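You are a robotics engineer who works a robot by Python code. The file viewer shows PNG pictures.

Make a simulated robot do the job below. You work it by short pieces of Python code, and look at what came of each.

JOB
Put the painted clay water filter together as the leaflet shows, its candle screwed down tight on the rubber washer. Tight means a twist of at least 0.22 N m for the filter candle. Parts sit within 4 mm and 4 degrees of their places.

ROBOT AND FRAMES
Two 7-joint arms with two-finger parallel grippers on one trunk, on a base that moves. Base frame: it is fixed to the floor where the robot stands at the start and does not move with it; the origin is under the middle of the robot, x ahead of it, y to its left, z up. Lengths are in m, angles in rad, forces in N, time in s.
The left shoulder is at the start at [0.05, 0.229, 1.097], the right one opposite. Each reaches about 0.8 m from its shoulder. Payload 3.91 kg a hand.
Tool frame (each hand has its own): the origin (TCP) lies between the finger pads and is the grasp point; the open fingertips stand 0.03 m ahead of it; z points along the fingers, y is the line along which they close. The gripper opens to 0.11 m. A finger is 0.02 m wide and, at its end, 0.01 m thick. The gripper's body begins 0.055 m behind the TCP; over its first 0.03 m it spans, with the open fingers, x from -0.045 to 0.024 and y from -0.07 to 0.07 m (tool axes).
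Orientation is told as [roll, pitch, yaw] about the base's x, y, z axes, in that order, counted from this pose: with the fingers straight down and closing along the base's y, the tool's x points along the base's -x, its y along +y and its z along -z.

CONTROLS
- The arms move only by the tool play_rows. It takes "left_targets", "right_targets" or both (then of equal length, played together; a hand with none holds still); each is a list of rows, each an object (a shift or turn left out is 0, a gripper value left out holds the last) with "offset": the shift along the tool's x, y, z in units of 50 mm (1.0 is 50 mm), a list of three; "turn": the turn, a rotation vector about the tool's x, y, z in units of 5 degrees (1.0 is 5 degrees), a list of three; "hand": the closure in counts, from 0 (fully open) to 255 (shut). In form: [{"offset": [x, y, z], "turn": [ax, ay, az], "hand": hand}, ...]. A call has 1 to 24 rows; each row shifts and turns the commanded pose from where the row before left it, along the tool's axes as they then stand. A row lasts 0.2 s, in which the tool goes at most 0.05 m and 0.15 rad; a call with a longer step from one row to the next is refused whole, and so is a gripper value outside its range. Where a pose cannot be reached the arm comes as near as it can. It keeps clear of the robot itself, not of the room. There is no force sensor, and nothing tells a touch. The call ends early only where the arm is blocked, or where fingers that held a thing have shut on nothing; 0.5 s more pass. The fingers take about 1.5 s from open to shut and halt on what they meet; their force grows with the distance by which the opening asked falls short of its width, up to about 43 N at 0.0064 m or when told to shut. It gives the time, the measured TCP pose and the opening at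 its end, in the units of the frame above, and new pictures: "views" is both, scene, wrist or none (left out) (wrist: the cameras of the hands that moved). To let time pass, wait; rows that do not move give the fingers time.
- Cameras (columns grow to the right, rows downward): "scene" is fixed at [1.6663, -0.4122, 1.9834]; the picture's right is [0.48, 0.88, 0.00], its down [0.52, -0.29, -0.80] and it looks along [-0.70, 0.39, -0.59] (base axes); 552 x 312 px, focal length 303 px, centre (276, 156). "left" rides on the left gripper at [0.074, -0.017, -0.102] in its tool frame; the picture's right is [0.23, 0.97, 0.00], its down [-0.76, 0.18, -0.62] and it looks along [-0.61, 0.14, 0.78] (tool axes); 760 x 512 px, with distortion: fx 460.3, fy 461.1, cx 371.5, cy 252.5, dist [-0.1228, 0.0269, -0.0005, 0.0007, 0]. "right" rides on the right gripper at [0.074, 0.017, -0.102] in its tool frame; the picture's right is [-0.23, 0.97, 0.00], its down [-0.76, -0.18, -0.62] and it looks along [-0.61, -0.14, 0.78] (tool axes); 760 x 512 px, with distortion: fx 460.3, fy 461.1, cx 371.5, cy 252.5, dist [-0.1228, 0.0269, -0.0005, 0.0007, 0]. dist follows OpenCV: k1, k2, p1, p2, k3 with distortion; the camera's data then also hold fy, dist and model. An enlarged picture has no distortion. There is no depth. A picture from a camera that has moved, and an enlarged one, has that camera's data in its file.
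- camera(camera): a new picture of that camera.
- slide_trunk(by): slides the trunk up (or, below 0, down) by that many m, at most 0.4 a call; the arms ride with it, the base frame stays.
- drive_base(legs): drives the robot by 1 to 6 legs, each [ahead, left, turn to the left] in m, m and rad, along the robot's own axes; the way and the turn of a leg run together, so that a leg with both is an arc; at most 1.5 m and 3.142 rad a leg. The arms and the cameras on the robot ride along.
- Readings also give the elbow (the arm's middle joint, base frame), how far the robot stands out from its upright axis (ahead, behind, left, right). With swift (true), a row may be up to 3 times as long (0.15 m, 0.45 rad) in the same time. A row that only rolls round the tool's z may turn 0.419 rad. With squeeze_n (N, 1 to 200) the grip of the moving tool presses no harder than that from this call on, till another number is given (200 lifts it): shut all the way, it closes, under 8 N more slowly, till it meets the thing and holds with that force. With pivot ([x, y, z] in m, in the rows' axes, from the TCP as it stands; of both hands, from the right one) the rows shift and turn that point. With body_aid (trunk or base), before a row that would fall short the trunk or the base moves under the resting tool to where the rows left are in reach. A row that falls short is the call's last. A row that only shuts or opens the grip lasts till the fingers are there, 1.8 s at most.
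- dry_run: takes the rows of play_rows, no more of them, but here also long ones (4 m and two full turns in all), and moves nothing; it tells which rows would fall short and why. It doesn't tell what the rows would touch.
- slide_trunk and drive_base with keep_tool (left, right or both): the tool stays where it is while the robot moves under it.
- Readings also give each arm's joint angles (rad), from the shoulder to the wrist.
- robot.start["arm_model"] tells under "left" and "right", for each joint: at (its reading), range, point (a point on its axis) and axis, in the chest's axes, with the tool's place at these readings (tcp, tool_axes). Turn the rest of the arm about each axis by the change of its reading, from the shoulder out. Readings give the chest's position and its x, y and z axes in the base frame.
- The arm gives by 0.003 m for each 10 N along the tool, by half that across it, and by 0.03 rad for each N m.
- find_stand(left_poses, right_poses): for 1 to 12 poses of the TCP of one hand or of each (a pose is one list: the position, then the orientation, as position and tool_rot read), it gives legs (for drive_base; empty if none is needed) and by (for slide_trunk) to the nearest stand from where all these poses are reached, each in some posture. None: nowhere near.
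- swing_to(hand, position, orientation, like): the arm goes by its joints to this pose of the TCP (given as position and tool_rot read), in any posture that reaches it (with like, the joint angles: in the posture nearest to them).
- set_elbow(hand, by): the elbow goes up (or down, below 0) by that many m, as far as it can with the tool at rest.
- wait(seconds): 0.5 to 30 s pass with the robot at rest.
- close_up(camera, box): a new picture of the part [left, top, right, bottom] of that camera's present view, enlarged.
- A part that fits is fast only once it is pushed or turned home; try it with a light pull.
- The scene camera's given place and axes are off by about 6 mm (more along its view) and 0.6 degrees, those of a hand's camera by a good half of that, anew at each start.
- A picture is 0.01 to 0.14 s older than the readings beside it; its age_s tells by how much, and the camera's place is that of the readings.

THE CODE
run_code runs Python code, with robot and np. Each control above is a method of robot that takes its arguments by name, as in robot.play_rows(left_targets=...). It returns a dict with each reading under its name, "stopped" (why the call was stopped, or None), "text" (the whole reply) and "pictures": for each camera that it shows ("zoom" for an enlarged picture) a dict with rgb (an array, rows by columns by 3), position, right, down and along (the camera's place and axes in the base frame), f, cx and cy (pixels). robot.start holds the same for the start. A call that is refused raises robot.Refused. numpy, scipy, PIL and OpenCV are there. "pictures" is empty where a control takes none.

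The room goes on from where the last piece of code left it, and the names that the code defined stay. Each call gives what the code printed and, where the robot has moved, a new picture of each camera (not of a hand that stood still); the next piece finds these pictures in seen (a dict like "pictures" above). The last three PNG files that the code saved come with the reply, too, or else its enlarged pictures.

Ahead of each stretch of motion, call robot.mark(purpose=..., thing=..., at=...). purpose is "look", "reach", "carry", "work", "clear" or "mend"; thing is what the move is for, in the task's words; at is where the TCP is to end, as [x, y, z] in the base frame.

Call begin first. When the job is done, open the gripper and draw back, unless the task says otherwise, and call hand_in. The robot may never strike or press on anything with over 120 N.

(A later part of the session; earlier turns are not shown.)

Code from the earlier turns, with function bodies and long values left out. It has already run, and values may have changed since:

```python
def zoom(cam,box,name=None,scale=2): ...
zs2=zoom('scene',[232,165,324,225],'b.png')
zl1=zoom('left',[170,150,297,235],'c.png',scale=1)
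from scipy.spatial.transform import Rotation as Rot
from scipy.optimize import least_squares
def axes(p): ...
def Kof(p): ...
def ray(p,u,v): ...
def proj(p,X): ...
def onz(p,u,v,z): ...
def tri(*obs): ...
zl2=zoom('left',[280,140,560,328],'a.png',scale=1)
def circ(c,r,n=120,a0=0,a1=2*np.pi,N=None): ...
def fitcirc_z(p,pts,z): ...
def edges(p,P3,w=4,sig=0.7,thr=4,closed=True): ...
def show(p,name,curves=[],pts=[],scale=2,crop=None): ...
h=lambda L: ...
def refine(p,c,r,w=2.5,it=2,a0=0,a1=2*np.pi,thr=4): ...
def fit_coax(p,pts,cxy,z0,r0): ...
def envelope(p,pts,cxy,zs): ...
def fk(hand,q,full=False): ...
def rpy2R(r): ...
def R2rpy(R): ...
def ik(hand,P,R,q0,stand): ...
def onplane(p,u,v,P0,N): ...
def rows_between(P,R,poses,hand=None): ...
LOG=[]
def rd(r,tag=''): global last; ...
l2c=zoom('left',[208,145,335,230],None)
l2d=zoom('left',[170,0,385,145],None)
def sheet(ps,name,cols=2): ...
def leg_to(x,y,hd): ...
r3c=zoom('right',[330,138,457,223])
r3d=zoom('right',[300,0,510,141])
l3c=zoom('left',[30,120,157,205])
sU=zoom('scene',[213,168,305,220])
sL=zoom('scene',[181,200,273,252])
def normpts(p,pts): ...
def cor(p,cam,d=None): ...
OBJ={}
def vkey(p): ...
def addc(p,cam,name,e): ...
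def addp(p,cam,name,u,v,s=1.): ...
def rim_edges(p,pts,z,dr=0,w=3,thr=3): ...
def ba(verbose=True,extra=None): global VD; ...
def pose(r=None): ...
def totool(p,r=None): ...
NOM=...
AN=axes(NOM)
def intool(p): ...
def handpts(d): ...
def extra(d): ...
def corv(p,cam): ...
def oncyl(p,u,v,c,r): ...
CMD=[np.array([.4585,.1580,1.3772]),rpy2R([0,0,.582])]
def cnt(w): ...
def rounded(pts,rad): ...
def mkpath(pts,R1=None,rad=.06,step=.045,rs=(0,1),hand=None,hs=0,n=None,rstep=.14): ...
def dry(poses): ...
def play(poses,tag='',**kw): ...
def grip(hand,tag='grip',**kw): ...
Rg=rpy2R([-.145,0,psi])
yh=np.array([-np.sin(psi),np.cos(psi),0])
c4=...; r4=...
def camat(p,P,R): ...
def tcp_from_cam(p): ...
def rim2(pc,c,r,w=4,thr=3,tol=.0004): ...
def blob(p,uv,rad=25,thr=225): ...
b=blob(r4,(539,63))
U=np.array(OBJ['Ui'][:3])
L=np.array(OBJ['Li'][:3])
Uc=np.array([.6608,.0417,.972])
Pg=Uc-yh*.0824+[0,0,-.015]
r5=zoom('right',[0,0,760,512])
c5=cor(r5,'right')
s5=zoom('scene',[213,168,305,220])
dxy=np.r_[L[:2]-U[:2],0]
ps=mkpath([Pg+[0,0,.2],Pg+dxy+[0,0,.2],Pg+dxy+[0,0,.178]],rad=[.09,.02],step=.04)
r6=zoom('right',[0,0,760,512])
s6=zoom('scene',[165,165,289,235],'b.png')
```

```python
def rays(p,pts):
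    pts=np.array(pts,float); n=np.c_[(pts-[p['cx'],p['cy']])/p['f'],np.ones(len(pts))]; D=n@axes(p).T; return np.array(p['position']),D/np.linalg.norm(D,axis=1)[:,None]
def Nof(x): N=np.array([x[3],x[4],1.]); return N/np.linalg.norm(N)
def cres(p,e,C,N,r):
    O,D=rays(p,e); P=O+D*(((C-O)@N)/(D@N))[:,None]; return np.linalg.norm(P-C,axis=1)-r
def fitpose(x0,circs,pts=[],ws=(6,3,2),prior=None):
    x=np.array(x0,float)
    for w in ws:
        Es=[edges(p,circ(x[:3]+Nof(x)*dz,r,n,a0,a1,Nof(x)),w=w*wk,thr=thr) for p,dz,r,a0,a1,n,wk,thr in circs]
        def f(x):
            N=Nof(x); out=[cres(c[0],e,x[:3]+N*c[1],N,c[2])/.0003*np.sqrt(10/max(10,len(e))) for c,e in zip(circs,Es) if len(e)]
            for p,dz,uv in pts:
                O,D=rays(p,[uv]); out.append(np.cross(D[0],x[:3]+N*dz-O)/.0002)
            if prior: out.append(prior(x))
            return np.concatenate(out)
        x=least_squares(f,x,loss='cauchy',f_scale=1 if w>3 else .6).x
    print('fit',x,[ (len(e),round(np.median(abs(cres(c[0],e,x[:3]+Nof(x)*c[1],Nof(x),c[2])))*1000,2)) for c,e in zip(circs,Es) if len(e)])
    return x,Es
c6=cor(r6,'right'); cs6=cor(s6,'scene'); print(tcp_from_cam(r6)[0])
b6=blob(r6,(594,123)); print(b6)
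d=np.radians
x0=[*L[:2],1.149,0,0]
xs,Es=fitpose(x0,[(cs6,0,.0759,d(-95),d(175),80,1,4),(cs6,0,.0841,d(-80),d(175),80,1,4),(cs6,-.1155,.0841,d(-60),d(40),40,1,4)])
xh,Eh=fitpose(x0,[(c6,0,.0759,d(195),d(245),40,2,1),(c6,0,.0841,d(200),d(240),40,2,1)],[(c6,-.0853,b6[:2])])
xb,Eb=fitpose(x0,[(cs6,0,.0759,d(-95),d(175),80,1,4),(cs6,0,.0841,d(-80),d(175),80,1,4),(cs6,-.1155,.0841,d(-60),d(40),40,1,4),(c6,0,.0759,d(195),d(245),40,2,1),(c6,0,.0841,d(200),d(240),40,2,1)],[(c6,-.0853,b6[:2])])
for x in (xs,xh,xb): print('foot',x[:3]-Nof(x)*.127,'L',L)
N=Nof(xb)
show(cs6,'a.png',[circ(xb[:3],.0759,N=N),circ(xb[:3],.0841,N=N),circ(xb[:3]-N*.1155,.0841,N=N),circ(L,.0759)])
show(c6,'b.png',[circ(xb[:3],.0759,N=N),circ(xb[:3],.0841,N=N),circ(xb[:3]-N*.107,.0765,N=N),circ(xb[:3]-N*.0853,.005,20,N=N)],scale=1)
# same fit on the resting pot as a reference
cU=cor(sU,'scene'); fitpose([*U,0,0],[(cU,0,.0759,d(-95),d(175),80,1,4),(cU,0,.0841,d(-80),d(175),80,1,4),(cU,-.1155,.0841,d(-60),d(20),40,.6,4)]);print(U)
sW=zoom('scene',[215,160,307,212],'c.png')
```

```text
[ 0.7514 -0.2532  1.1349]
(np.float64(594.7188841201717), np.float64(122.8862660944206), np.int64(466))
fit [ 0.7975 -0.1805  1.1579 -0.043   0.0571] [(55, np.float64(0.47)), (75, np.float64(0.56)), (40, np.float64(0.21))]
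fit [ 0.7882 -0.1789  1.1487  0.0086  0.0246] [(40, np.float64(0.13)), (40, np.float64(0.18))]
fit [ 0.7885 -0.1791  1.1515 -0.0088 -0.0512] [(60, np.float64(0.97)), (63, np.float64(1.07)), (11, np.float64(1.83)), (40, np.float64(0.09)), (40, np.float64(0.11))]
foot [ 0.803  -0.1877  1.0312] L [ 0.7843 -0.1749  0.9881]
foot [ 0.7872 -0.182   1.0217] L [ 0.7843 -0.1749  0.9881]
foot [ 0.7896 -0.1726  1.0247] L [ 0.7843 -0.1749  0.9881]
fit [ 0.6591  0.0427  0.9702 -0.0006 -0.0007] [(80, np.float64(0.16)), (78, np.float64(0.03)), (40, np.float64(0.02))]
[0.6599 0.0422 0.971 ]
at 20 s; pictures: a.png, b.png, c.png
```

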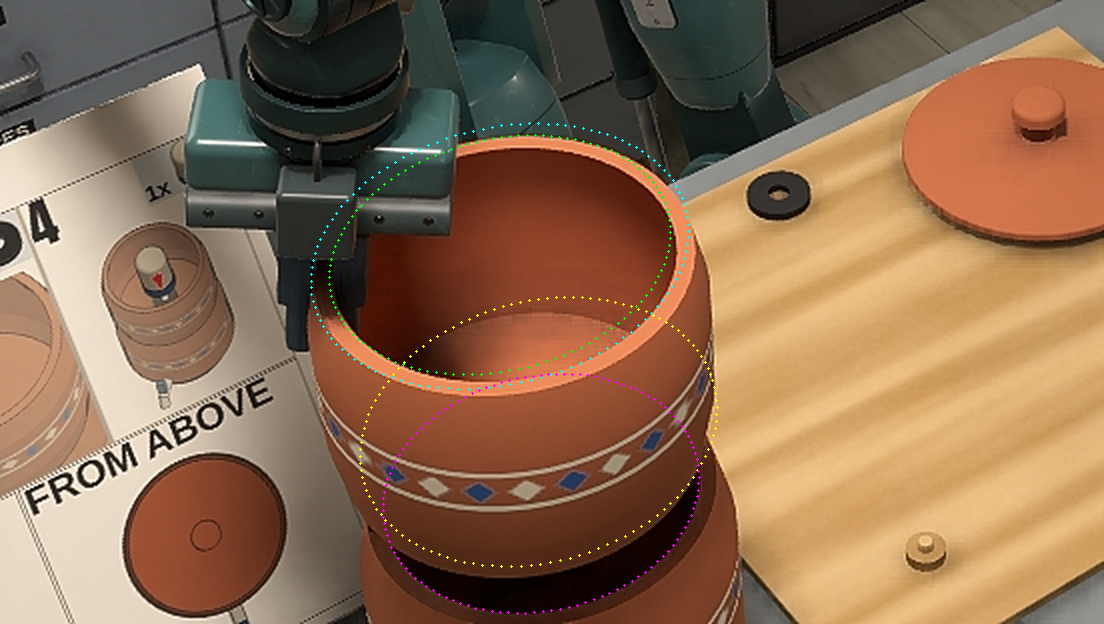

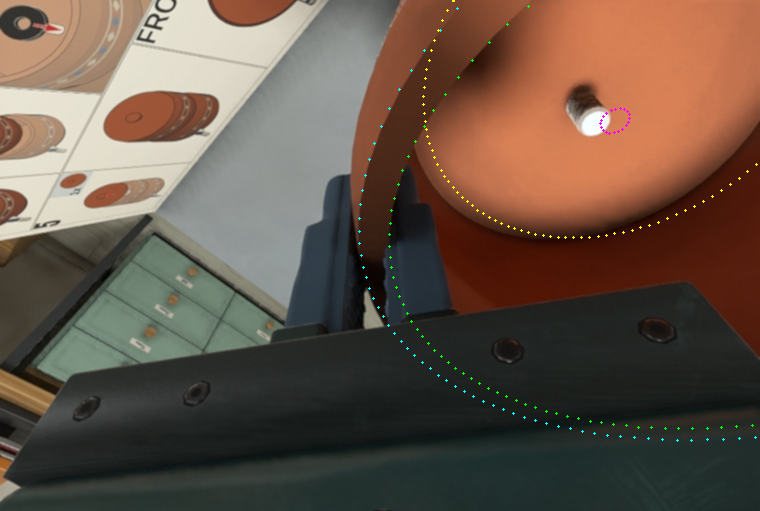

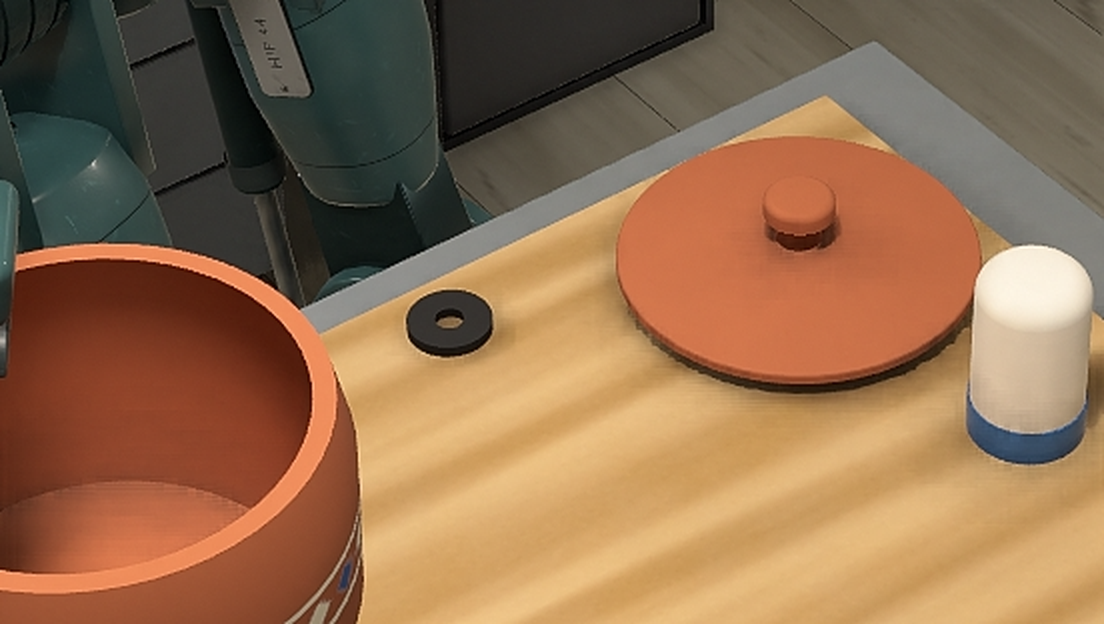

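```python
s6b=zoom('scene',[178,178,274,232]); cs6=cor(s6b,'scene')
SC=lambda c:[(c,0,.0759,d(-95),d(175),80,1,4),(c,0,.0841,d(-80),d(175),80,1,4),(c,-.1155,.0841,d(-60),d(40),40,1,4)]
HC=lambda c:[(c,0,.0759,d(195),d(245),40,2,1),(c,0,.0841,d(200),d(240),40,2,1)]
xs,Es=fitpose([.7875,-.177,1.146,.005,.02],SC(cs6),ws=(3,2,2))
xb,Eb=fitpose(xs,SC(cs6)+HC(c6),[(c6,-.0853,b6[:2])],ws=(3,2,2))
for x in (xs,xh,xb): print('foot',x[:3]-Nof(x)*.127,'L',L)
fitpose([*L,0,0],[(cor(sL,'scene'),0,.0759,0,6.28,80,1,4),(cor(sL,'scene'),0,.0841,0,6.28,80,1,4)],ws=(3,2))
N=Nof(xs);x=xs
show(cs6,'a.png',[circ(x[:3],.0759,N=N),circ(x[:3],.0841,N=N),circ(x[:3]-N*.1155,.0841,N=N),circ(L,.0759)])
show(c6,'b.png',[circ(x[:3],.0759,N=N),circ(x[:3],.0841,N=N),circ(x[:3]-N*.107,.0765,N=N),circ(x[:3]-N*.0853,.005,20,N=N)],scale=1)
```

```text
fit [ 0.7912 -0.1783  1.1476  0.0065  0.0252] [(80, np.float64(0.14)), (80, np.float64(0.14)), (40, np.float64(0.08))]
fit [ 0.7916 -0.1784  1.148   0.0067  0.0259] [(80, np.float64(0.15)), (80, np.float64(0.15)), (40, np.float64(0.04)), (40, np.float64(0.27)), (7, np.float64(0.48))]
foot [ 0.7904 -0.1815  1.0207] L [ 0.7843 -0.1749  0.9881]
foot [ 0.7872 -0.182   1.0217] L [ 0.7843 -0.1749  0.9881]
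foot [ 0.7907 -0.1817  1.0211] L [ 0.7843 -0.1749  0.9881]
fit [ 0.7853 -0.1752  0.9892 -0.0022  0.0001] [(80, np.float64(0.13)), (80, np.float64(0.14))]
at 20 s; pictures: a.png, b.png
```

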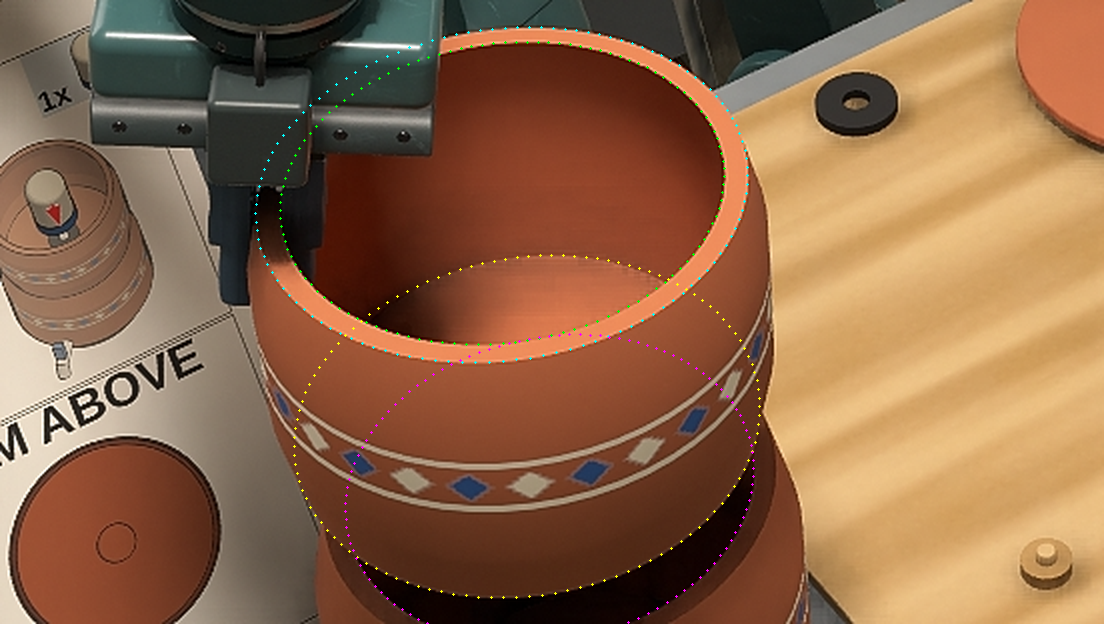

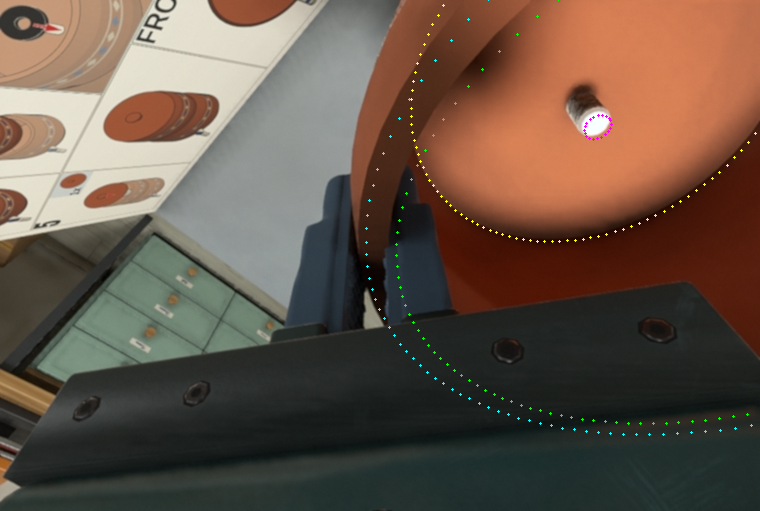

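```python
Cn=np.array([.7902,-.1781,1.1478]); N=Nof([0,0,0,.007,.025]); ax=np.cross(N,[0,0,1]); dR=Rot.from_rotvec(ax).as_matrix()
off=dR@(CMD[0]-Cn); R1=dR@CMD[1]
T=lambda z:np.array([L[0],L[1],z])+off
play(mkpath([T(1.126),T(1.110)],R1,rad=.006,step=.012,rs=(0,.55)),'enter')
r7=zoom('right',[0,0,760,512]); b7=blob(r7,(594,123)); print(b7,b6)
s7=zoom('scene',[178,184,274,238]); cs7=cor(s7,'scene')
x,_=fitpose([*L[:2],1.110,0,0],SC(cs7),ws=(3,2,2)); N=Nof(x)
show(cs7,'a.png',[circ(x[:3],.0759,N=N),circ(x[:3]-N*.1155,.0841,N=N),circ(L,.0841)])
```

```text
enter t 21.1 stopped None P [0.745, -0.2479, 1.0934] rot [-0.122, 0.003, -0.4] w 0.0087 q [1.906, 1.557, -1.861, 1.391, -1.656, 1.707, -2.332] chest [0.1149, 0.0789, 1.2688]
   cmd [ 0.7473 -0.2478  1.0951] err mm [-2.3 -0.1 -1.7] mrad [-2.6  0.8 -0. ]
    ["right joints allow a turn about the tool's z of: [5.236, -0.524]"]
(np.float64(594.7787418655098), np.float64(122.81995661605207), np.int64(461)) (np.float64(594.7188841201717), np.float64(122.8862660944206), np.int64(466))
fit [ 0.7846 -0.1748  1.1102  0.0024 -0.0017] [(80, np.float64(0.14)), (80, np.float64(0.01)), (40, np.float64(0.02))]
at 21 s; pictures: scene, right, a.png
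```

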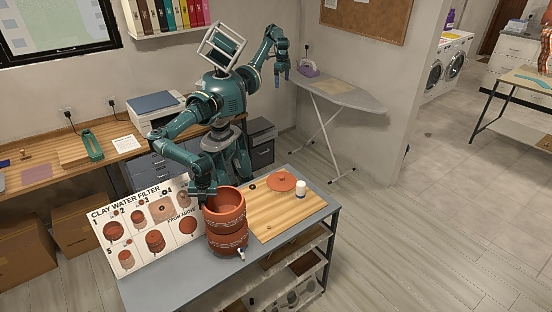

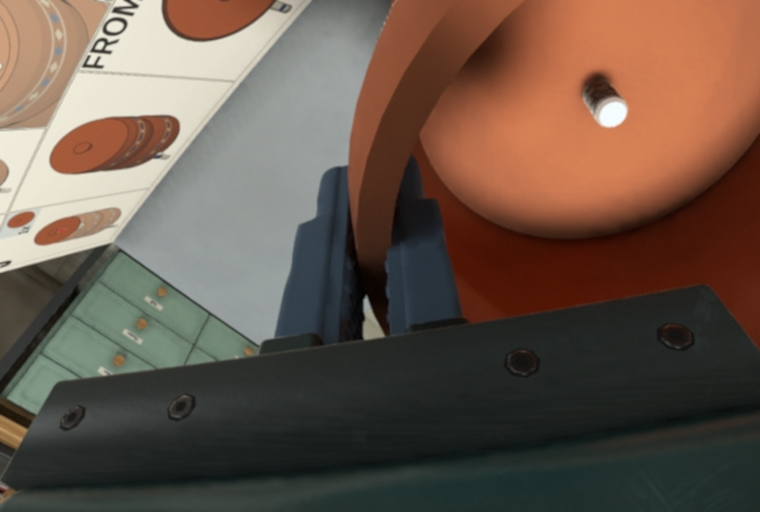

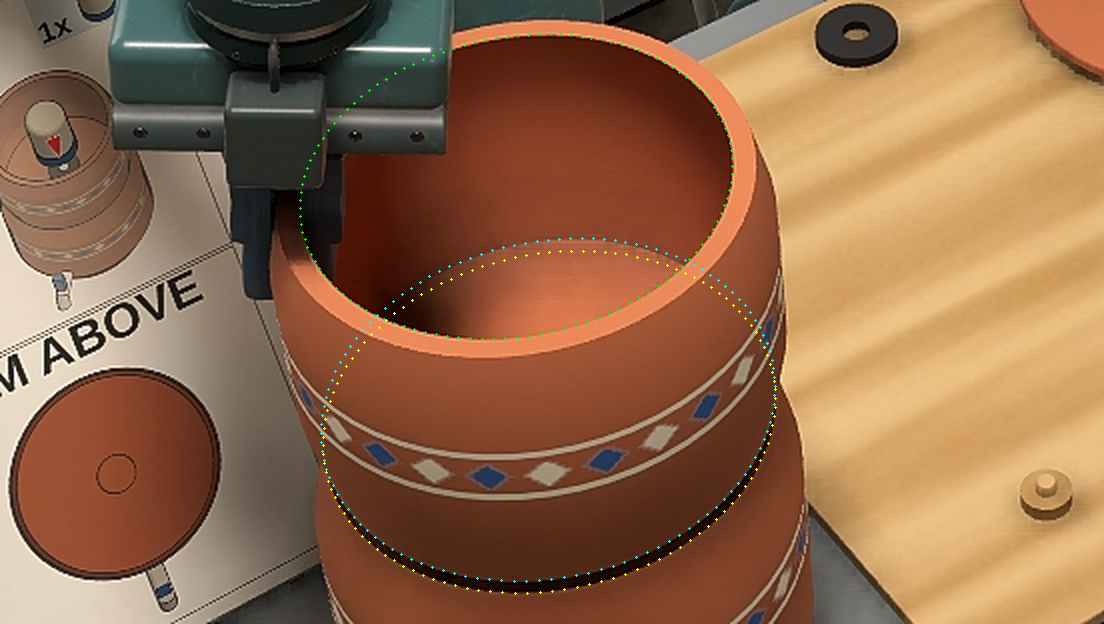

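```python
play(mkpath([T(1.1018)],step=.004),'seat')
r8=zoom('right',[0,0,760,512]); b8=blob(r8,(594,123)); print(b8,b6)
s8=zoom('scene',[178,186,274,240]); cs8=cor(s8,'scene')
x,_=fitpose([*L[:2],1.104,0,0],SC(cs8),ws=(3,2,2)); N=Nof(x)
show(cs8,'a.png',[circ(x[:3],.0759,N=N),circ(L,.0841,24)])
```

```text
seat t 22.0 stopped None P [0.7456, -0.248, 1.0889] rot [-0.121, 0.001, -0.404] w 0.0087 q [1.892, 1.56, -1.866, 1.396, -1.655, 1.684, -2.328] chest [0.1152, 0.0808, 1.2686]
   cmd [ 0.7473 -0.2478  1.0869] err mm [-1.7 -0.2  2. ] mrad [-2.5 -1.4 -4. ]
    ["right joints allow a turn about the tool's z of: [5.236, -0.524]"]
(np.float64(595.5701754385965), np.float64(122.65350877192982), np.int64(228)) (np.float64(594.7188841201717), np.float64(122.8862660944206), np.int64(466))
fit [ 0.7855 -0.1753  1.1053 -0.0038 -0.0006] [(80, np.float64(0.16)), (80, np.float64(0.15)), (40, np.float64(0.19))]
at 22 s; pictures: scene, right, a.png
```

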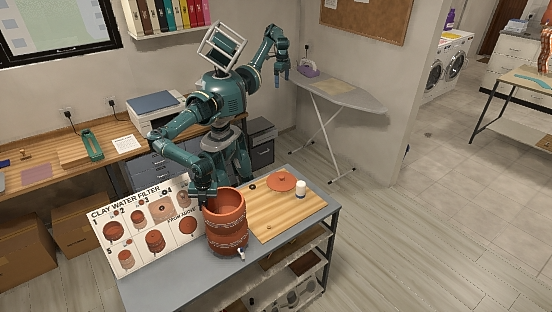

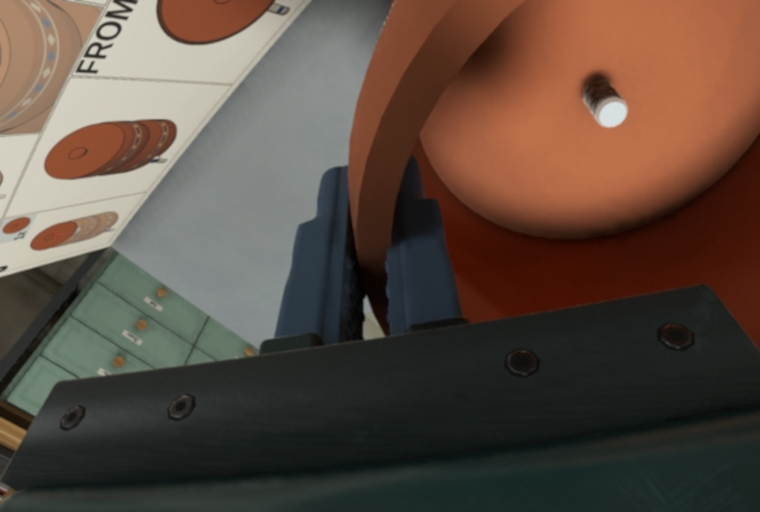

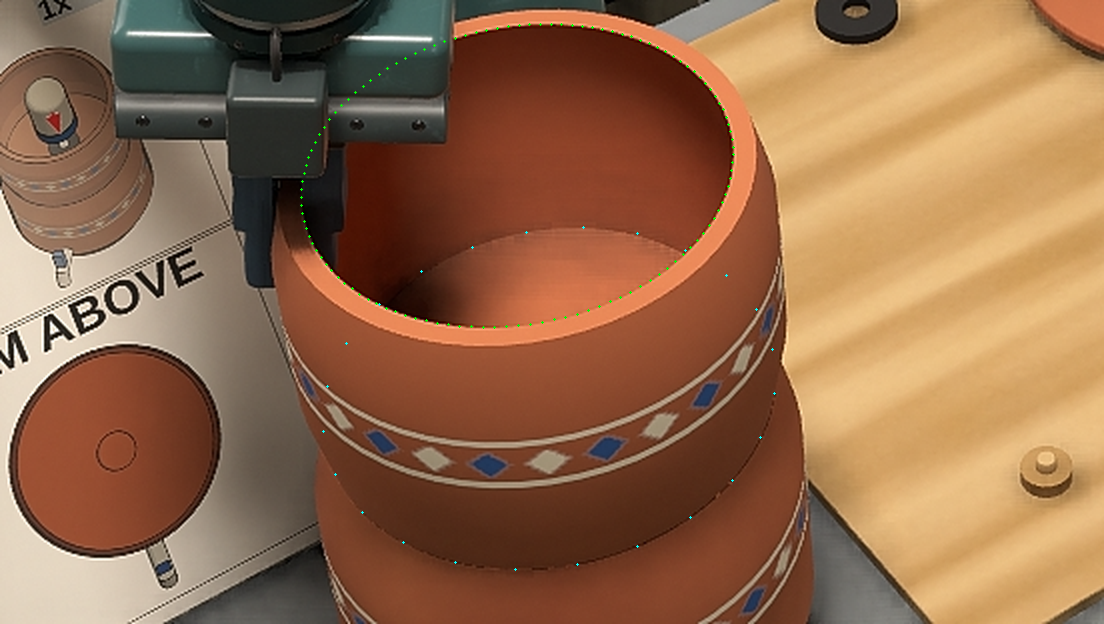

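```python
def fitc_multi(views,x0):
    f=lambda x:np.concatenate([cres(p,e,x[:3],np.array([0,0,1.]),x[3])/np.sqrt(len(e)) for p,e in views])
    s=least_squares(f,x0,x_scale=.001); return s.x,[round(np.sqrt((cres(p,e,s.x[:3],np.array([0,0,1.]),s.x[3])**2).mean())*1000,2) for p,e in views]
cl=corv(zl1,'left'); cw=cor(sW,'scene')
wo=fitc_multi([(cl,[(275,250),(370,172),(500,285),(405,361)]),(cw,h([(406,317),(450,289.5),(493,317)])),(corv(r3d,'right'),[(10,58),(45,44),(61,12)])],[.51,.076,.849,.02]); print('washer top',wo)
print('hole',fitcirc_z(cl,[(349,263),(380,236),(426,275),(393,301)],wo[0][2]))
print('washer bottom',[ (z,round(np.linalg.norm(onz(cl,372,156,z)[:2]-wo[0][:2]),4),round(np.linalg.norm(onz(cw,225,355.5/2,z)[:2]-wo[0][:2]),4)) for z in [.842,.843,.844,.845]])
cbase=fitc_multi([(cor(zs2,'scene'),h([(735,313),(750,338),(787,349),(822,338),(837,313)])),(corv(l2c,'left'),[(330,107),(405,75),(490,112),(526,180)]),(corv(r3c,'right'),[(275,135),(370,78),(450,112),(472,160)]),(corv(l3c,'left'),[(370,120),(415,103),(510,143),(563,225)])],[.686,.277,.844,.026]);print('candle base',cbase)
cbl=fitc_multi([(corv(l2c,'left'),[(310,160),(390,114),(470,150),(513,220)]),(corv(r3c,'right'),[(280,170),(370,116),(440,142),(474,195)]),(corv(l3c,'left'),[(340,149),(380,136),(470,172),(528,255)]),(cor(zs2,'scene'),h([(752,311),(789,322),(825,311)]))],[.686,.277,.86,.025]);print('candle blue top',cbl)
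zs=np.arange(.915,.95,.0025);print(np.c_[zs,envelope(corv(l2c,'left'),[(247,335),(300,425),(375,447),(455,410),(478,335)],cbl[0][:2],zs).min(1),envelope(corv(l3c,'left'),[(186,312),(225,385),(330,435),(205,270)],cbl[0][:2],zs).min(1),envelope(cor(zs2,'scene'),h([(792,160),(760,168),(742,200),(845,200),(828,170)]),cbl[0][:2],zs).min(1)])
lid=fitc_multi([(corv(zl2,'left'),[(49,295),(245,138),(451,295),(255,455)]),(cw,h([(800,136),(617,255),(810,379),(981,250)])),(corv(r3d,'right'),[(156,275),(385,36),(595,255),(370,489)]),(corv(l2d,'left'),[(163,225),(360,33),(616,290),(420,493)])],[.55,.237,.857,.084]);print('lid',lid)
knob=fitc_multi([(corv(zl2,'left'),[(208,356),(250,321),(291,356),(250,394)]),(cw,h([(763,205),(800,175),(836,205),(800,235)])),(corv(r3d,'right'),[(335,308),(379,262),(423,308),(379,354)]),(corv(l2d,'left'),[(333,305),(378,263),(425,315),(385,359)])],[.55,.237,.885,.016]);print('knob',knob)
sK=zoom('scene',[270,168,298,184],'a.png')
```

```text
washer top (array([0.5062, 0.077 , 0.8507, 0.0201]), [np.float64(0.13), np.float64(0.11), np.float64(0.14)])
hole (array([0.5062, 0.0767, 0.8507]), np.float64(0.00690475747246368), np.float64(1.321003930103497e-06))
washer bottom [(0.842, np.float64(0.0185), np.float64(0.0158)), (0.843, np.float64(0.019), np.float64(0.0169)), (0.844, np.float64(0.0195), np.float64(0.018)), (0.845, np.float64(0.0201), np.float64(0.0191))]
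candle base (array([0.6889, 0.2765, 0.8457, 0.0265]), [np.float64(0.48), np.float64(0.46), np.float64(0.46), np.float64(0.93)])
candle blue top (array([0.6894, 0.2764, 0.8644, 0.0257]), [np.float64(0.79), np.float64(0.44), np.float64(0.88), np.float64(0.31)])
[[0.915  0.0244 0.0262 0.0269]
 [0.9175 0.0248 0.0253 0.0262]
 [0.92   0.0253 0.0246 0.0258]
 [0.9225 0.0258 0.0241 0.0256]
 [0.925  0.0251 0.0238 0.0258]
 [0.9275 0.0244 0.0237 0.026 ]
 [0.93   0.0234 0.0219 0.0239]
 [0.9325 0.0217 0.0195 0.0212]
 [0.935  0.0199 0.0171 0.0184]
 [0.9375 0.0182 0.0147 0.0155]
 [0.94   0.0166 0.0123 0.0126]
 [0.9425 0.0149 0.0099 0.0097]
 [0.945  0.0134 0.0077 0.0069]
 [0.9475 0.0119 0.0056 0.0042]]
lid (array([0.5503, 0.2384, 0.8565, 0.0861]), [np.float64(0.62), np.float64(0.54), np.float64(0.32), np.float64(0.42)])
knob (array([0.5506, 0.2382, 0.8863, 0.018 ]), [np.float64(1.55), np.float64(2.64), np.float64(1.15), np.float64(0.92)])
at 22 s; pictures: a.png
```

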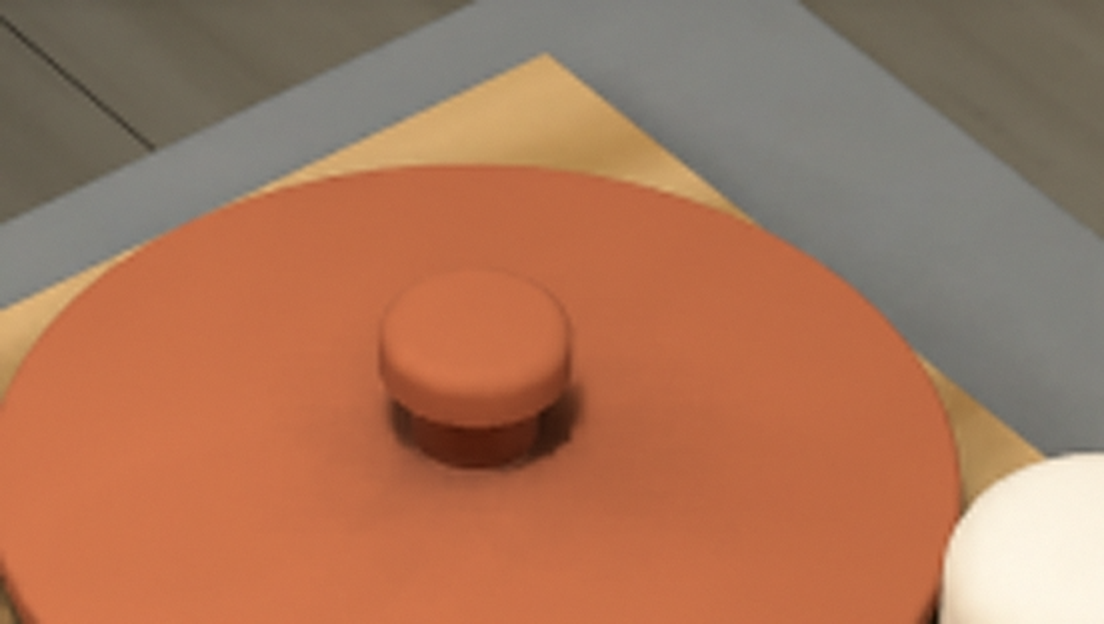

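```python
STAND=(np.array([.1146,.0797,1.2678]),.5815)
Rc=Rot.from_euler('z',STAND[1]).as_matrix()
def dik(q,poses):
    q=np.array(q,float); out=[]
    for it in poses:
        Pl=Rc.T@(np.array(it[0])-STAND[0]); Rl=Rc.T@it[1]
        for k in range(12):
            p,T_=fk('right',q); e=np.r_[Pl-p,Rot.from_matrix(Rl@T_.T).as_rotvec()]
            J=np.zeros((6,7))
            for j in range(7):
                q2=q.copy();q2[j]+=1e-5;p2,T2=fk('right',q2);J[:,j]=np.r_[p2-p,Rot.from_matrix(T2@T_.T).as_rotvec()]/1e-5
            q=q+np.linalg.pinv(J)@e*(.4 if k<8 else 1)
        out.append(q.copy())
    return out
LEAF=np.linspace([.548,-.254,1.113],[.605,-.668,1.113],40)
def armclear(q):
    pts=[Rc@p+STAND[0] for p in fk('right',q,True)[2]]
    S=np.r_[np.linspace(pts[1],pts[3],15),np.linspace(pts[3],pts[5],15)]
    return pts[3],np.linalg.norm(S[:,None]-LEAF,axis=2).min(),np.linalg.norm(S[:,None]-circ([*L[:2],1.104],.088,40),axis=2).min()
for t,r in LOG[2:]: print(t,r['right_elbow'],armclear(r['right_joint angles']))
W=np.array([.5062,.077,.8505]); Rw=rpy2R([0,0,-.4]); Pw=np.array([W[0]+.0015,W[1],.8765])
psW=mkpath([CMD[0]-CMD[1][:,2]*.115,[.60,-.04,1.19],[Pw[0],Pw[1],1.04],Pw+[0,0,.035]],Rw,rad=[.045,.09,.08],rs=(.2,.8),hand=cnt(.062),hs=.2)
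for q,p in zip(dik(last['right_joint angles'],psW+[(Pw,Rw)]),psW+[(Pw,Rw)]): print(p[0],q.round(2),armclear(q))
print(robot.dry_run(right_targets=rows_between(*CMD,psW+[(Pw,Rw)])))
```

```text
turn [0.5475, -0.0917, 1.4279] (array([ 0.5478, -0.0928,  1.4286]), np.float64(0.31684398234644306), np.float64(0.3612419957939864))
pre [0.5293, -0.267, 1.2833] (array([ 0.5315, -0.2688,  1.2847]), np.float64(0.16296478856818486), np.float64(0.1722658159807909))
grasp pot [0.5336, -0.2649, 1.2663] (array([ 0.534 , -0.2661,  1.2667]), np.float64(0.1345065272103173), np.float64(0.13325324693315702))
carry pot [0.4831, -0.3215, 1.2794] (array([ 0.4809, -0.3227,  1.2774]), np.float64(0.174282378286457), np.float64(0.20986702859990258))
enter [0.4711, -0.3267, 1.2718] (array([ 0.4724, -0.3298,  1.2701]), np.float64(0.16098147751028077), np.float64(0.17786701329192348))
seat [0.4718, -0.3275, 1.27] (array([ 0.4717, -0.3303,  1.2693]), np.float64(0.15866195375062092), np.float64(0.17236513525694305))
[ 0.7481 -0.2459  1.1048] [ 1.92  1.54 -1.84  1.38 -1.66  1.73 -2.34] (array([ 0.4755, -0.3273,  1.2721]), np.float64(0.16479880403207733), np.float64(0.18644758283619803))
[ 0.7499 -0.242   1.1405] [ 1.97  1.52 -1.8   1.36 -1.67  1.83 -2.34] (array([ 0.4809, -0.3227,  1.2777]), np.float64(0.17548669830401448), np.float64(0.21435828355751568))
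[ 0.7481 -0.2321  1.1836] [ 2.03  1.48 -1.74  1.34 -1.68  1.95 -2.33] (array([ 0.4886, -0.3155,  1.2867]), np.float64(0.18593289270974342), np.float64(0.24367754312870532))
[ 0.7248 -0.1995  1.1991] [ 2.06  1.48 -1.72  1.48 -1.63  2.01 -2.19] (array([ 0.4865, -0.3173,  1.2871]), np.float64(0.18751839712140436), np.float64(0.25399815366237993))
[ 0.6972 -0.1641  1.1971] [ 2.06  1.5  -1.71  1.65 -1.55  2.01 -2.02] (array([ 0.4826, -0.3209,  1.2845]), np.float64(0.18675772949826838), np.float64(0.2559012312462128))
[ 0.6695 -0.1288  1.195 ] [ 2.06  1.5  -1.71  1.79 -1.48  1.99 -1.86] (array([ 0.4829, -0.3206,  1.2847]), np.float64(0.18684341003910207), np.float64(0.2596450585842902))
[ 0.6419 -0.0935  1.192 ] [ 2.05  1.48 -1.71  1.92 -1.42  1.95 -1.7 ] (array([ 0.4874, -0.3166,  1.2877]), np.float64(0.18768188501310318), np.float64(0.26474888789281215))
[ 0.6149 -0.0591  1.1819] [ 2.04  1.44 -1.72  2.03 -1.37  1.89 -1.55] (array([ 0.4946, -0.3096,  1.2916]), np.float64(0.18864069108190898), np.float64(0.2667165093812658))
[ 0.5897 -0.0271  1.163 ] [ 2.01  1.4  -1.74  2.13 -1.36  1.8  -1.41] (array([ 0.5042, -0.2997,  1.2952]), np.float64(0.18890209057192994), np.float64(0.2650911229395992))
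[0.5674 0.0013 1.1364] [ 1.95  1.34 -1.77  2.22 -1.39  1.69 -1.29] (array([ 0.5159, -0.2867,  1.2973]), np.float64(0.1878498175487167), np.float64(0.25922171381954523))
[0.5476 0.0264 1.1048] [ 1.89  1.28 -1.82  2.28 -1.45  1.58 -1.17] (array([ 0.5297, -0.2696,  1.2969]), np.float64(0.18465110835367168), np.float64(0.250086584744348))
[0.5292 0.0498 1.0712] [ 1.81  1.19 -1.86  2.31 -1.55  1.47 -1.05] (array([ 0.5454, -0.2471,  1.2935]), np.float64(0.18045619805963362), np.float64(0.23829948900520254))
[0.5159 0.0667 1.0319] [ 1.72  1.11 -1.91  2.31 -1.67  1.37 -0.96] (array([ 0.5589, -0.2245,  1.2834]), np.float64(0.17329543490896235), np.float64(0.22203181229863578))
[0.5089 0.0755 0.9885] [ 1.62  1.04 -1.97  2.28 -1.8   1.28 -0.89] (array([ 0.5681, -0.2055,  1.2676]), np.float64(0.1632601015869979), np.float64(0.20315751060328643))
[0.5077 0.077  0.95  ] [ 1.53  1.   -2.02  2.23 -1.9   1.21 -0.87] (array([ 0.572 , -0.1947,  1.2516]), np.float64(0.15267955242530148), np.float64(0.1877989832542626))
[0.5077 0.077  0.9243] [ 1.47  0.98 -2.04  2.18 -1.96  1.16 -0.86] (array([ 0.5737, -0.1879,  1.2404]), np.float64(0.14578284301283967), np.float64(0.1784677242468333))
[0.5077 0.077  0.9115] [ 1.45  0.96 -2.05  2.16 -1.99  1.14 -0.85] (array([ 0.5743, -0.1843,  1.2345]), np.float64(0.1425635959153564), np.float64(0.17380405234285443))
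[0.5077 0.077  0.8765] [ 1.37  0.92 -2.08  2.08 -2.05  1.07 -0.84] (array([ 0.5754, -0.1738,  1.2179]), np.float64(0.13486482411759687), np.float64(0.16243987772192808))
{'stopped': None, 'text': 'every row is in reach', 'every row is in reach': '', 'pictures': {}}
at 22 s; pictures: scene
```

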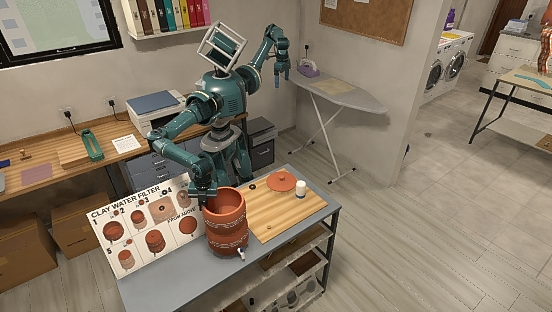

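```python
robot.mark(purpose='clear',thing='upper pot',at=(CMD[0]-CMD[1][:,2]*.1).tolist())
grip(cnt(.04),'release pot')
robot.mark(purpose='reach',thing='rubber washer',at=Pw.tolist())
play(psW,'to washer'); print(last['right_elbow'],armclear(last['right_joint angles']))
def zat(cam,P,wpx=127,name=None,scale=1):
    p=robot.camera(camera=cam)['pictures'][cam]; u,v=proj(p,P)[0]; H,W_=p['rgb'].shape[:2]; hpx=wpx*H/W_
    l=int(np.clip(u-wpx/2,0,W_-wpx)); t=int(np.clip(v-hpx/2,0,H-hpx-1)); return zoom(cam,[l,t,l+wpx,t+int(hpx)],name,scale)
r9=zat('right',W,230); c9=cor(r9,'right'); show(c9,'a.png',[circ(W,.02,60),circ(W,.007,30)],scale=1)
s9=zoom('scene',[178,186,274,240]); cs9=cor(s9,'scene')
SF=lambda c:[(c,0,.0759,0,6.28,100,1,4),(c,0,.0841,0,6.28,100,1,4)]
x,_=fitpose([*L[:2],1.104,0,0],SF(cs9),ws=(3,2,2)); print(refine(cs9,[*L[:2],1.1036],.0759)[:3])
show(cs9,'b.png',[circ(x[:3],.0759),circ(L,.0841,24)])
```

```text
release pot t 23.4 stopped None P [0.7435, -0.2483, 1.0873] rot [-0.123, 0.003, -0.402] w 0.0399 q [1.885, 1.559, -1.869, 1.391, -1.653, 1.676, -2.33] chest [0.1136, 0.0801, 1.2687]
   cmd [ 0.7473 -0.2478  1.0869] err mm [-3.8 -0.5  0.4] mrad [-3.6  1.2 -2. ]
    ["right joints allow a turn about the tool's z of: [5.236, -0.524]"]
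to washer t 27.2 stopped None P [0.5052, 0.0754, 0.9096] rot [-0.001, 0.002, -0.4] w 0.0618 q [1.506, 0.939, -2.129, 2.161, -1.974, 1.098, -0.831] chest [0.1139, 0.0795, 1.267]
   cmd [0.5077 0.077  0.9115] err mm [-2.5 -1.6 -1.9] mrad [-0.1  2.2  0. ]
    ["right joints allow a turn about the tool's z of: [4.014, -2.269]"]
[0.5777, -0.1774, 1.2438] (array([ 0.5776, -0.1774,  1.2444]), np.float64(0.15498977780628467), np.float64(0.17800234486832262))
fit [ 0.7844 -0.1747  1.1044 -0.0017  0.0002] [(100, np.float64(0.01)), (100, np.float64(0.01))]
(array([ 0.7836, -0.1745,  1.1036]), np.float64(0.07587698577089817), np.float64(0.00014003409557994143))
at 27 s; pictures: scene, right, a.png, b.png
```

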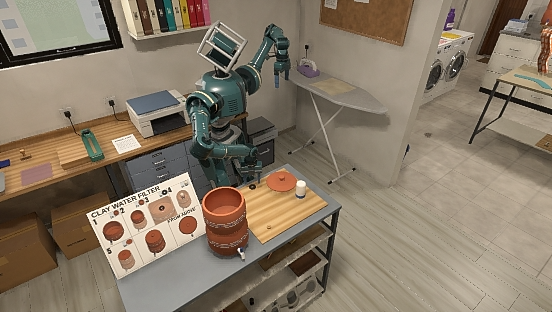

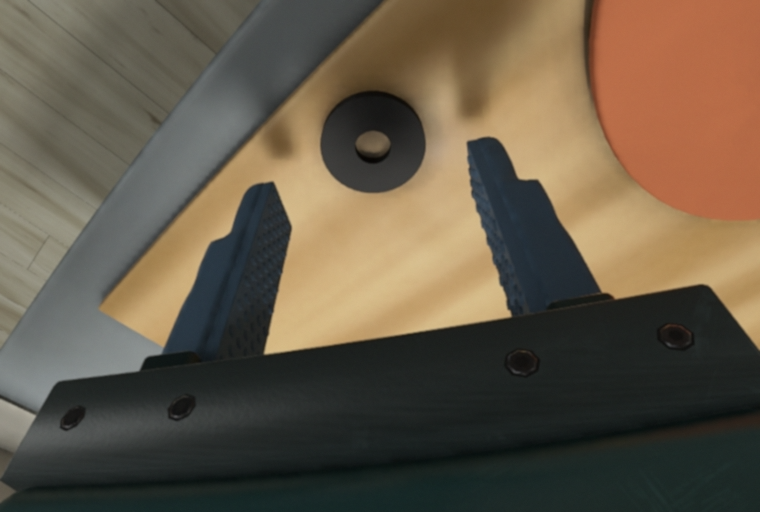

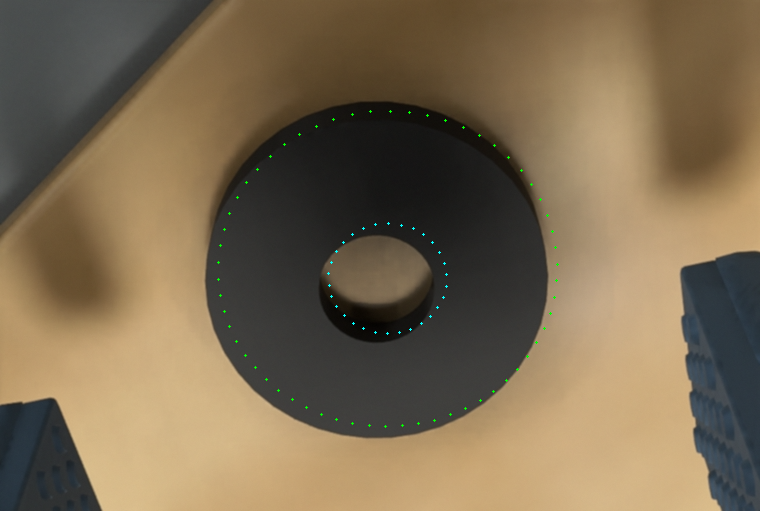

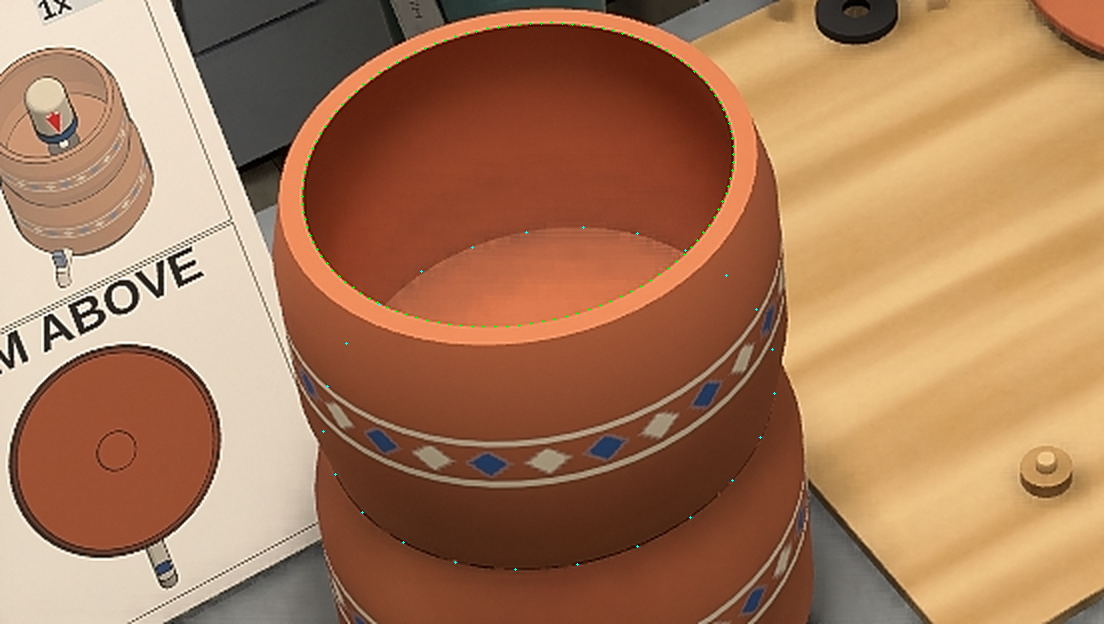

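```python
CMD[0]=CMD[0]+np.array([-.0021,-.0004,-.001])
c9=camat(r9,*CMD); print('cmd',CMD[0],tcp_from_cam(r9)[0])
for z in [.849,.851,.853]:
    c,r,_=fitcirc_z(c9,[(206,280),(378,438),(548,280),(378,120)],z)
    o=refine(c9,c,r,w=4,a0=d(-125),a1=d(55),thr=2); hi=fitcirc_z(c9,[(319,290),(377,235),(434,290),(377,342)],z)
    print(z,o[:3],hi,'bottom',[ (round(dz,4),round(np.linalg.norm(onz(c9,378,101,z-dz)[:2]-o[0][:2]),4)) for dz in [.004,.005,.006]])
sF=zoom('scene',[235,172,281,198]); cF=cor(sF,'scene'); P,R=CMD
show(cF,'a.png',[[P+R@[x,y,.03] for x in [-.01,.01] for y in [-.031,.031]],circ(W,.02,24)])
```

```text
cmd [0.5056 0.0766 0.9105] [0.506  0.0759 0.9115]
0.849 (array([0.5062, 0.0758, 0.849 ]), np.float64(0.02037263111054309), np.float64(2.1714848981891294e-05)) (array([0.5062, 0.0758, 0.849 ]), np.float64(0.006874795444805229), np.float64(1.623185690232991e-05)) bottom [(0.004, np.float64(0.0211)), (0.005, np.float64(0.0208)), (0.006, np.float64(0.0204))]
0.851 (array([0.5054, 0.0763, 0.851 ]), np.float64(0.020122750928216464), np.float64(2.144850503614221e-05)) (array([0.5054, 0.0764, 0.851 ]), np.float64(0.006790472490390806), np.float64(1.6032764705226535e-05)) bottom [(0.004, np.float64(0.0208)), (0.005, np.float64(0.0205)), (0.006, np.float64(0.0201))]
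0.853 (array([0.5046, 0.0769, 0.853 ]), np.float64(0.019872870717684194), np.float64(2.1182161090588742e-05)) (array([0.5046, 0.077 , 0.853 ]), np.float64(0.006706149535976718), np.float64(1.583367250813906e-05)) bottom [(0.004, np.float64(0.0205)), (0.005, np.float64(0.0202)), (0.006, np.float64(0.0199))]
at 27 s; pictures: a.png
```

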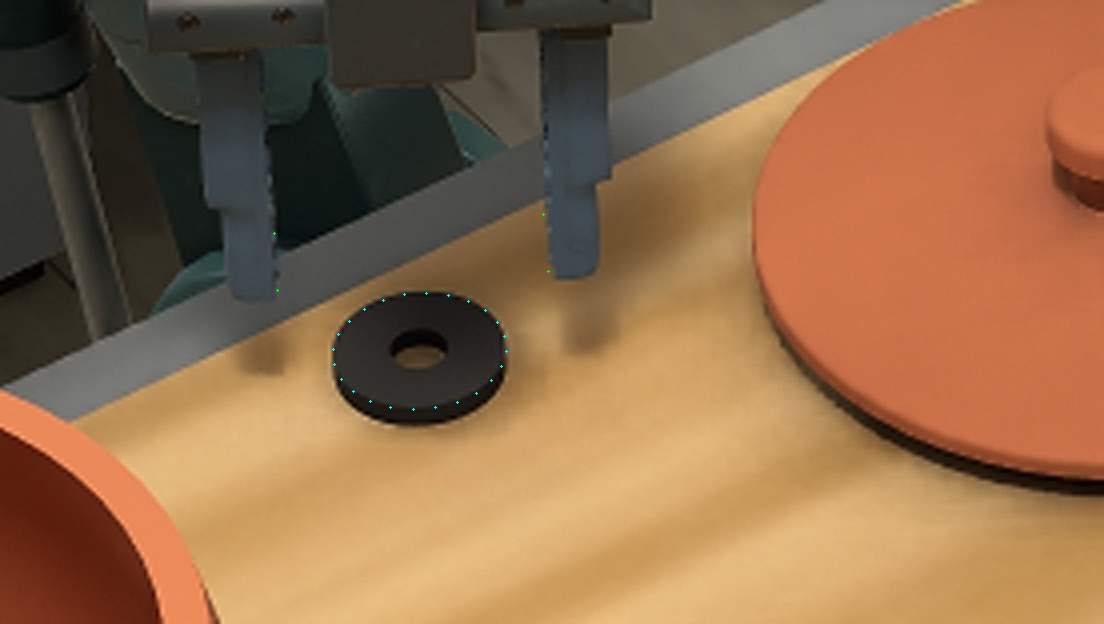

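```python
Pw=np.array([.505,.0766,.877])
play(mkpath([Pw],step=.014)+[(Pw,CMD[1],255)],'grasp washer',squeeze_n=16)
r10=zat('right',W,260); c10=camat(r10,*CMD)
def washer_fit(pc,c0):
    cs=[(pc,0,.02,d(-75),d(30),50,1,2),(pc,0,.00675,d(130),d(190),16,1,2),(pc,-.006,.02,d(120),d(190),30,1,2)]
    return fitpose([*c0,0,0],cs,ws=(10,5,3),prior=lambda x:x[3:]/.01)[0]
x=washer_fit(c10,[.505,.0766,.852]); print('in tool',CMD[1].T@(x[:3]-CMD[0]))
show(c10,'a.png',[circ(x[:3],.02,60),circ(x[:3],.00675,30),circ(x[:3]-[0,0,.006],.02,60)],scale=1)
```

```text
grasp washer t 32.3 stopped None P [0.5042, 0.0752, 0.8786] rot [0.001, 0.002, -0.4] w 0.0 q [1.424, 0.906, -2.145, 2.096, -2.046, 1.042, -0.813] chest [0.1139, 0.0795, 1.2669]
   cmd [0.505  0.0766 0.877 ] err mm [-0.8 -1.4  1.6] mrad [ 1.7  1.5 -0. ]
    ["right joints allow a turn about the tool's z of: [4.014, -2.269]"]
fit [ 0.47    0.0899  0.9098 -0.      0.    ] [(2, np.float64(0.1)), (2, np.float64(0.05))]
in tool [ 0.0374 -0.0014 -0.0328]
at 32 s; pictures: scene, right, a.png
```

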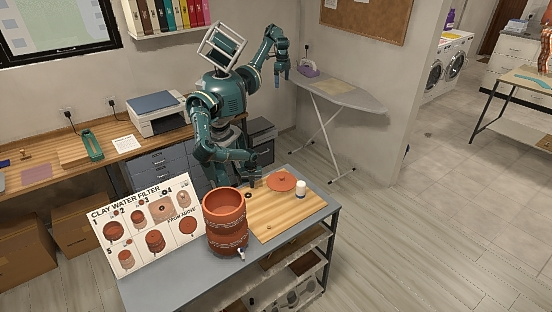

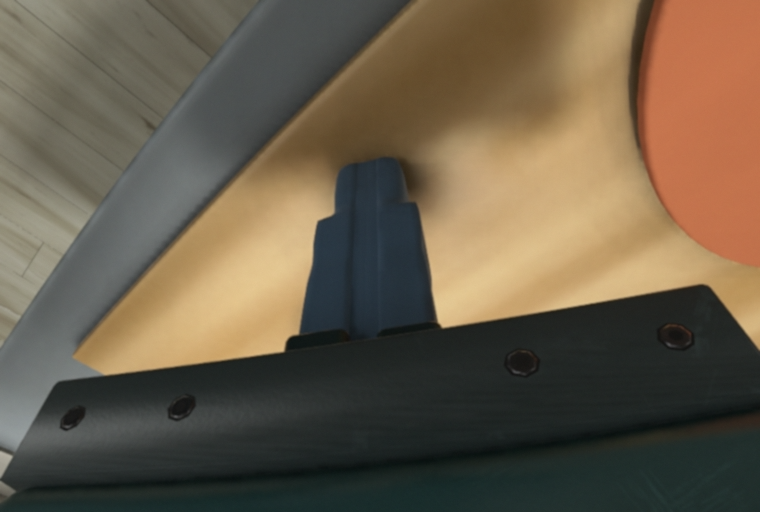

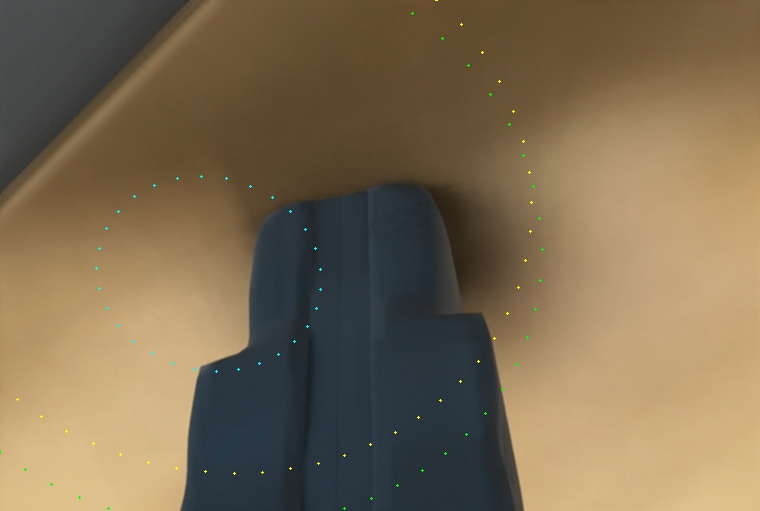

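```python
s10=zoom('scene',[225,174,281,206]); c=cor(s10,'scene'); P,R=CMD
show(c,'a.png',[[P+R@[x,y,.03] for x in [-.01,.01] for y in [-.01,0,.01]],circ(W,.02,24),circ(W-[0,0,.006],.02,24)])
s10b=zoom('scene',[190,150,330,230],'b.png')
print(last['text'])
```

```text
time: 32.3
left_position: [0.2683, 0.3969, 1.332]
left_tool_rot: [-0.002, -0.001, 0.582]
left_grip_width: 0.11
left_joint angles: [-0.248, 2.433, 0.918, 2.002, -0.616, 1.583, -2.18]
left_elbow: [-0.0154, 0.4979, 1.5047]
right_position: [0.5042, 0.0752, 0.8786]
right_tool_rot: [0.001, 0.002, -0.4]
right_grip_width: 0.0
right_joint angles: [1.424, 0.906, -2.145, 2.096, -2.046, 1.042, -0.813]
right_elbow: [0.5761, -0.1683, 1.2272]
right joints allow a turn about the tool's z of: [4.014, -2.269]
trunk travel left (down, up): [-0.488, 0.015]
robot x, y, heading: [0.1134, 0.0816, 0.58]
stands out: [0.384, 0.295, 0.49, 0.532]
chest position: [0.1139, 0.0795, 1.2669]
chest axes: [[0.8354, 0.5496, 0.0], [-0.5496, 0.8354, 0.0], [0.0, 0.0, 1.0]]
at 32 s; pictures: a.png, b.png
```

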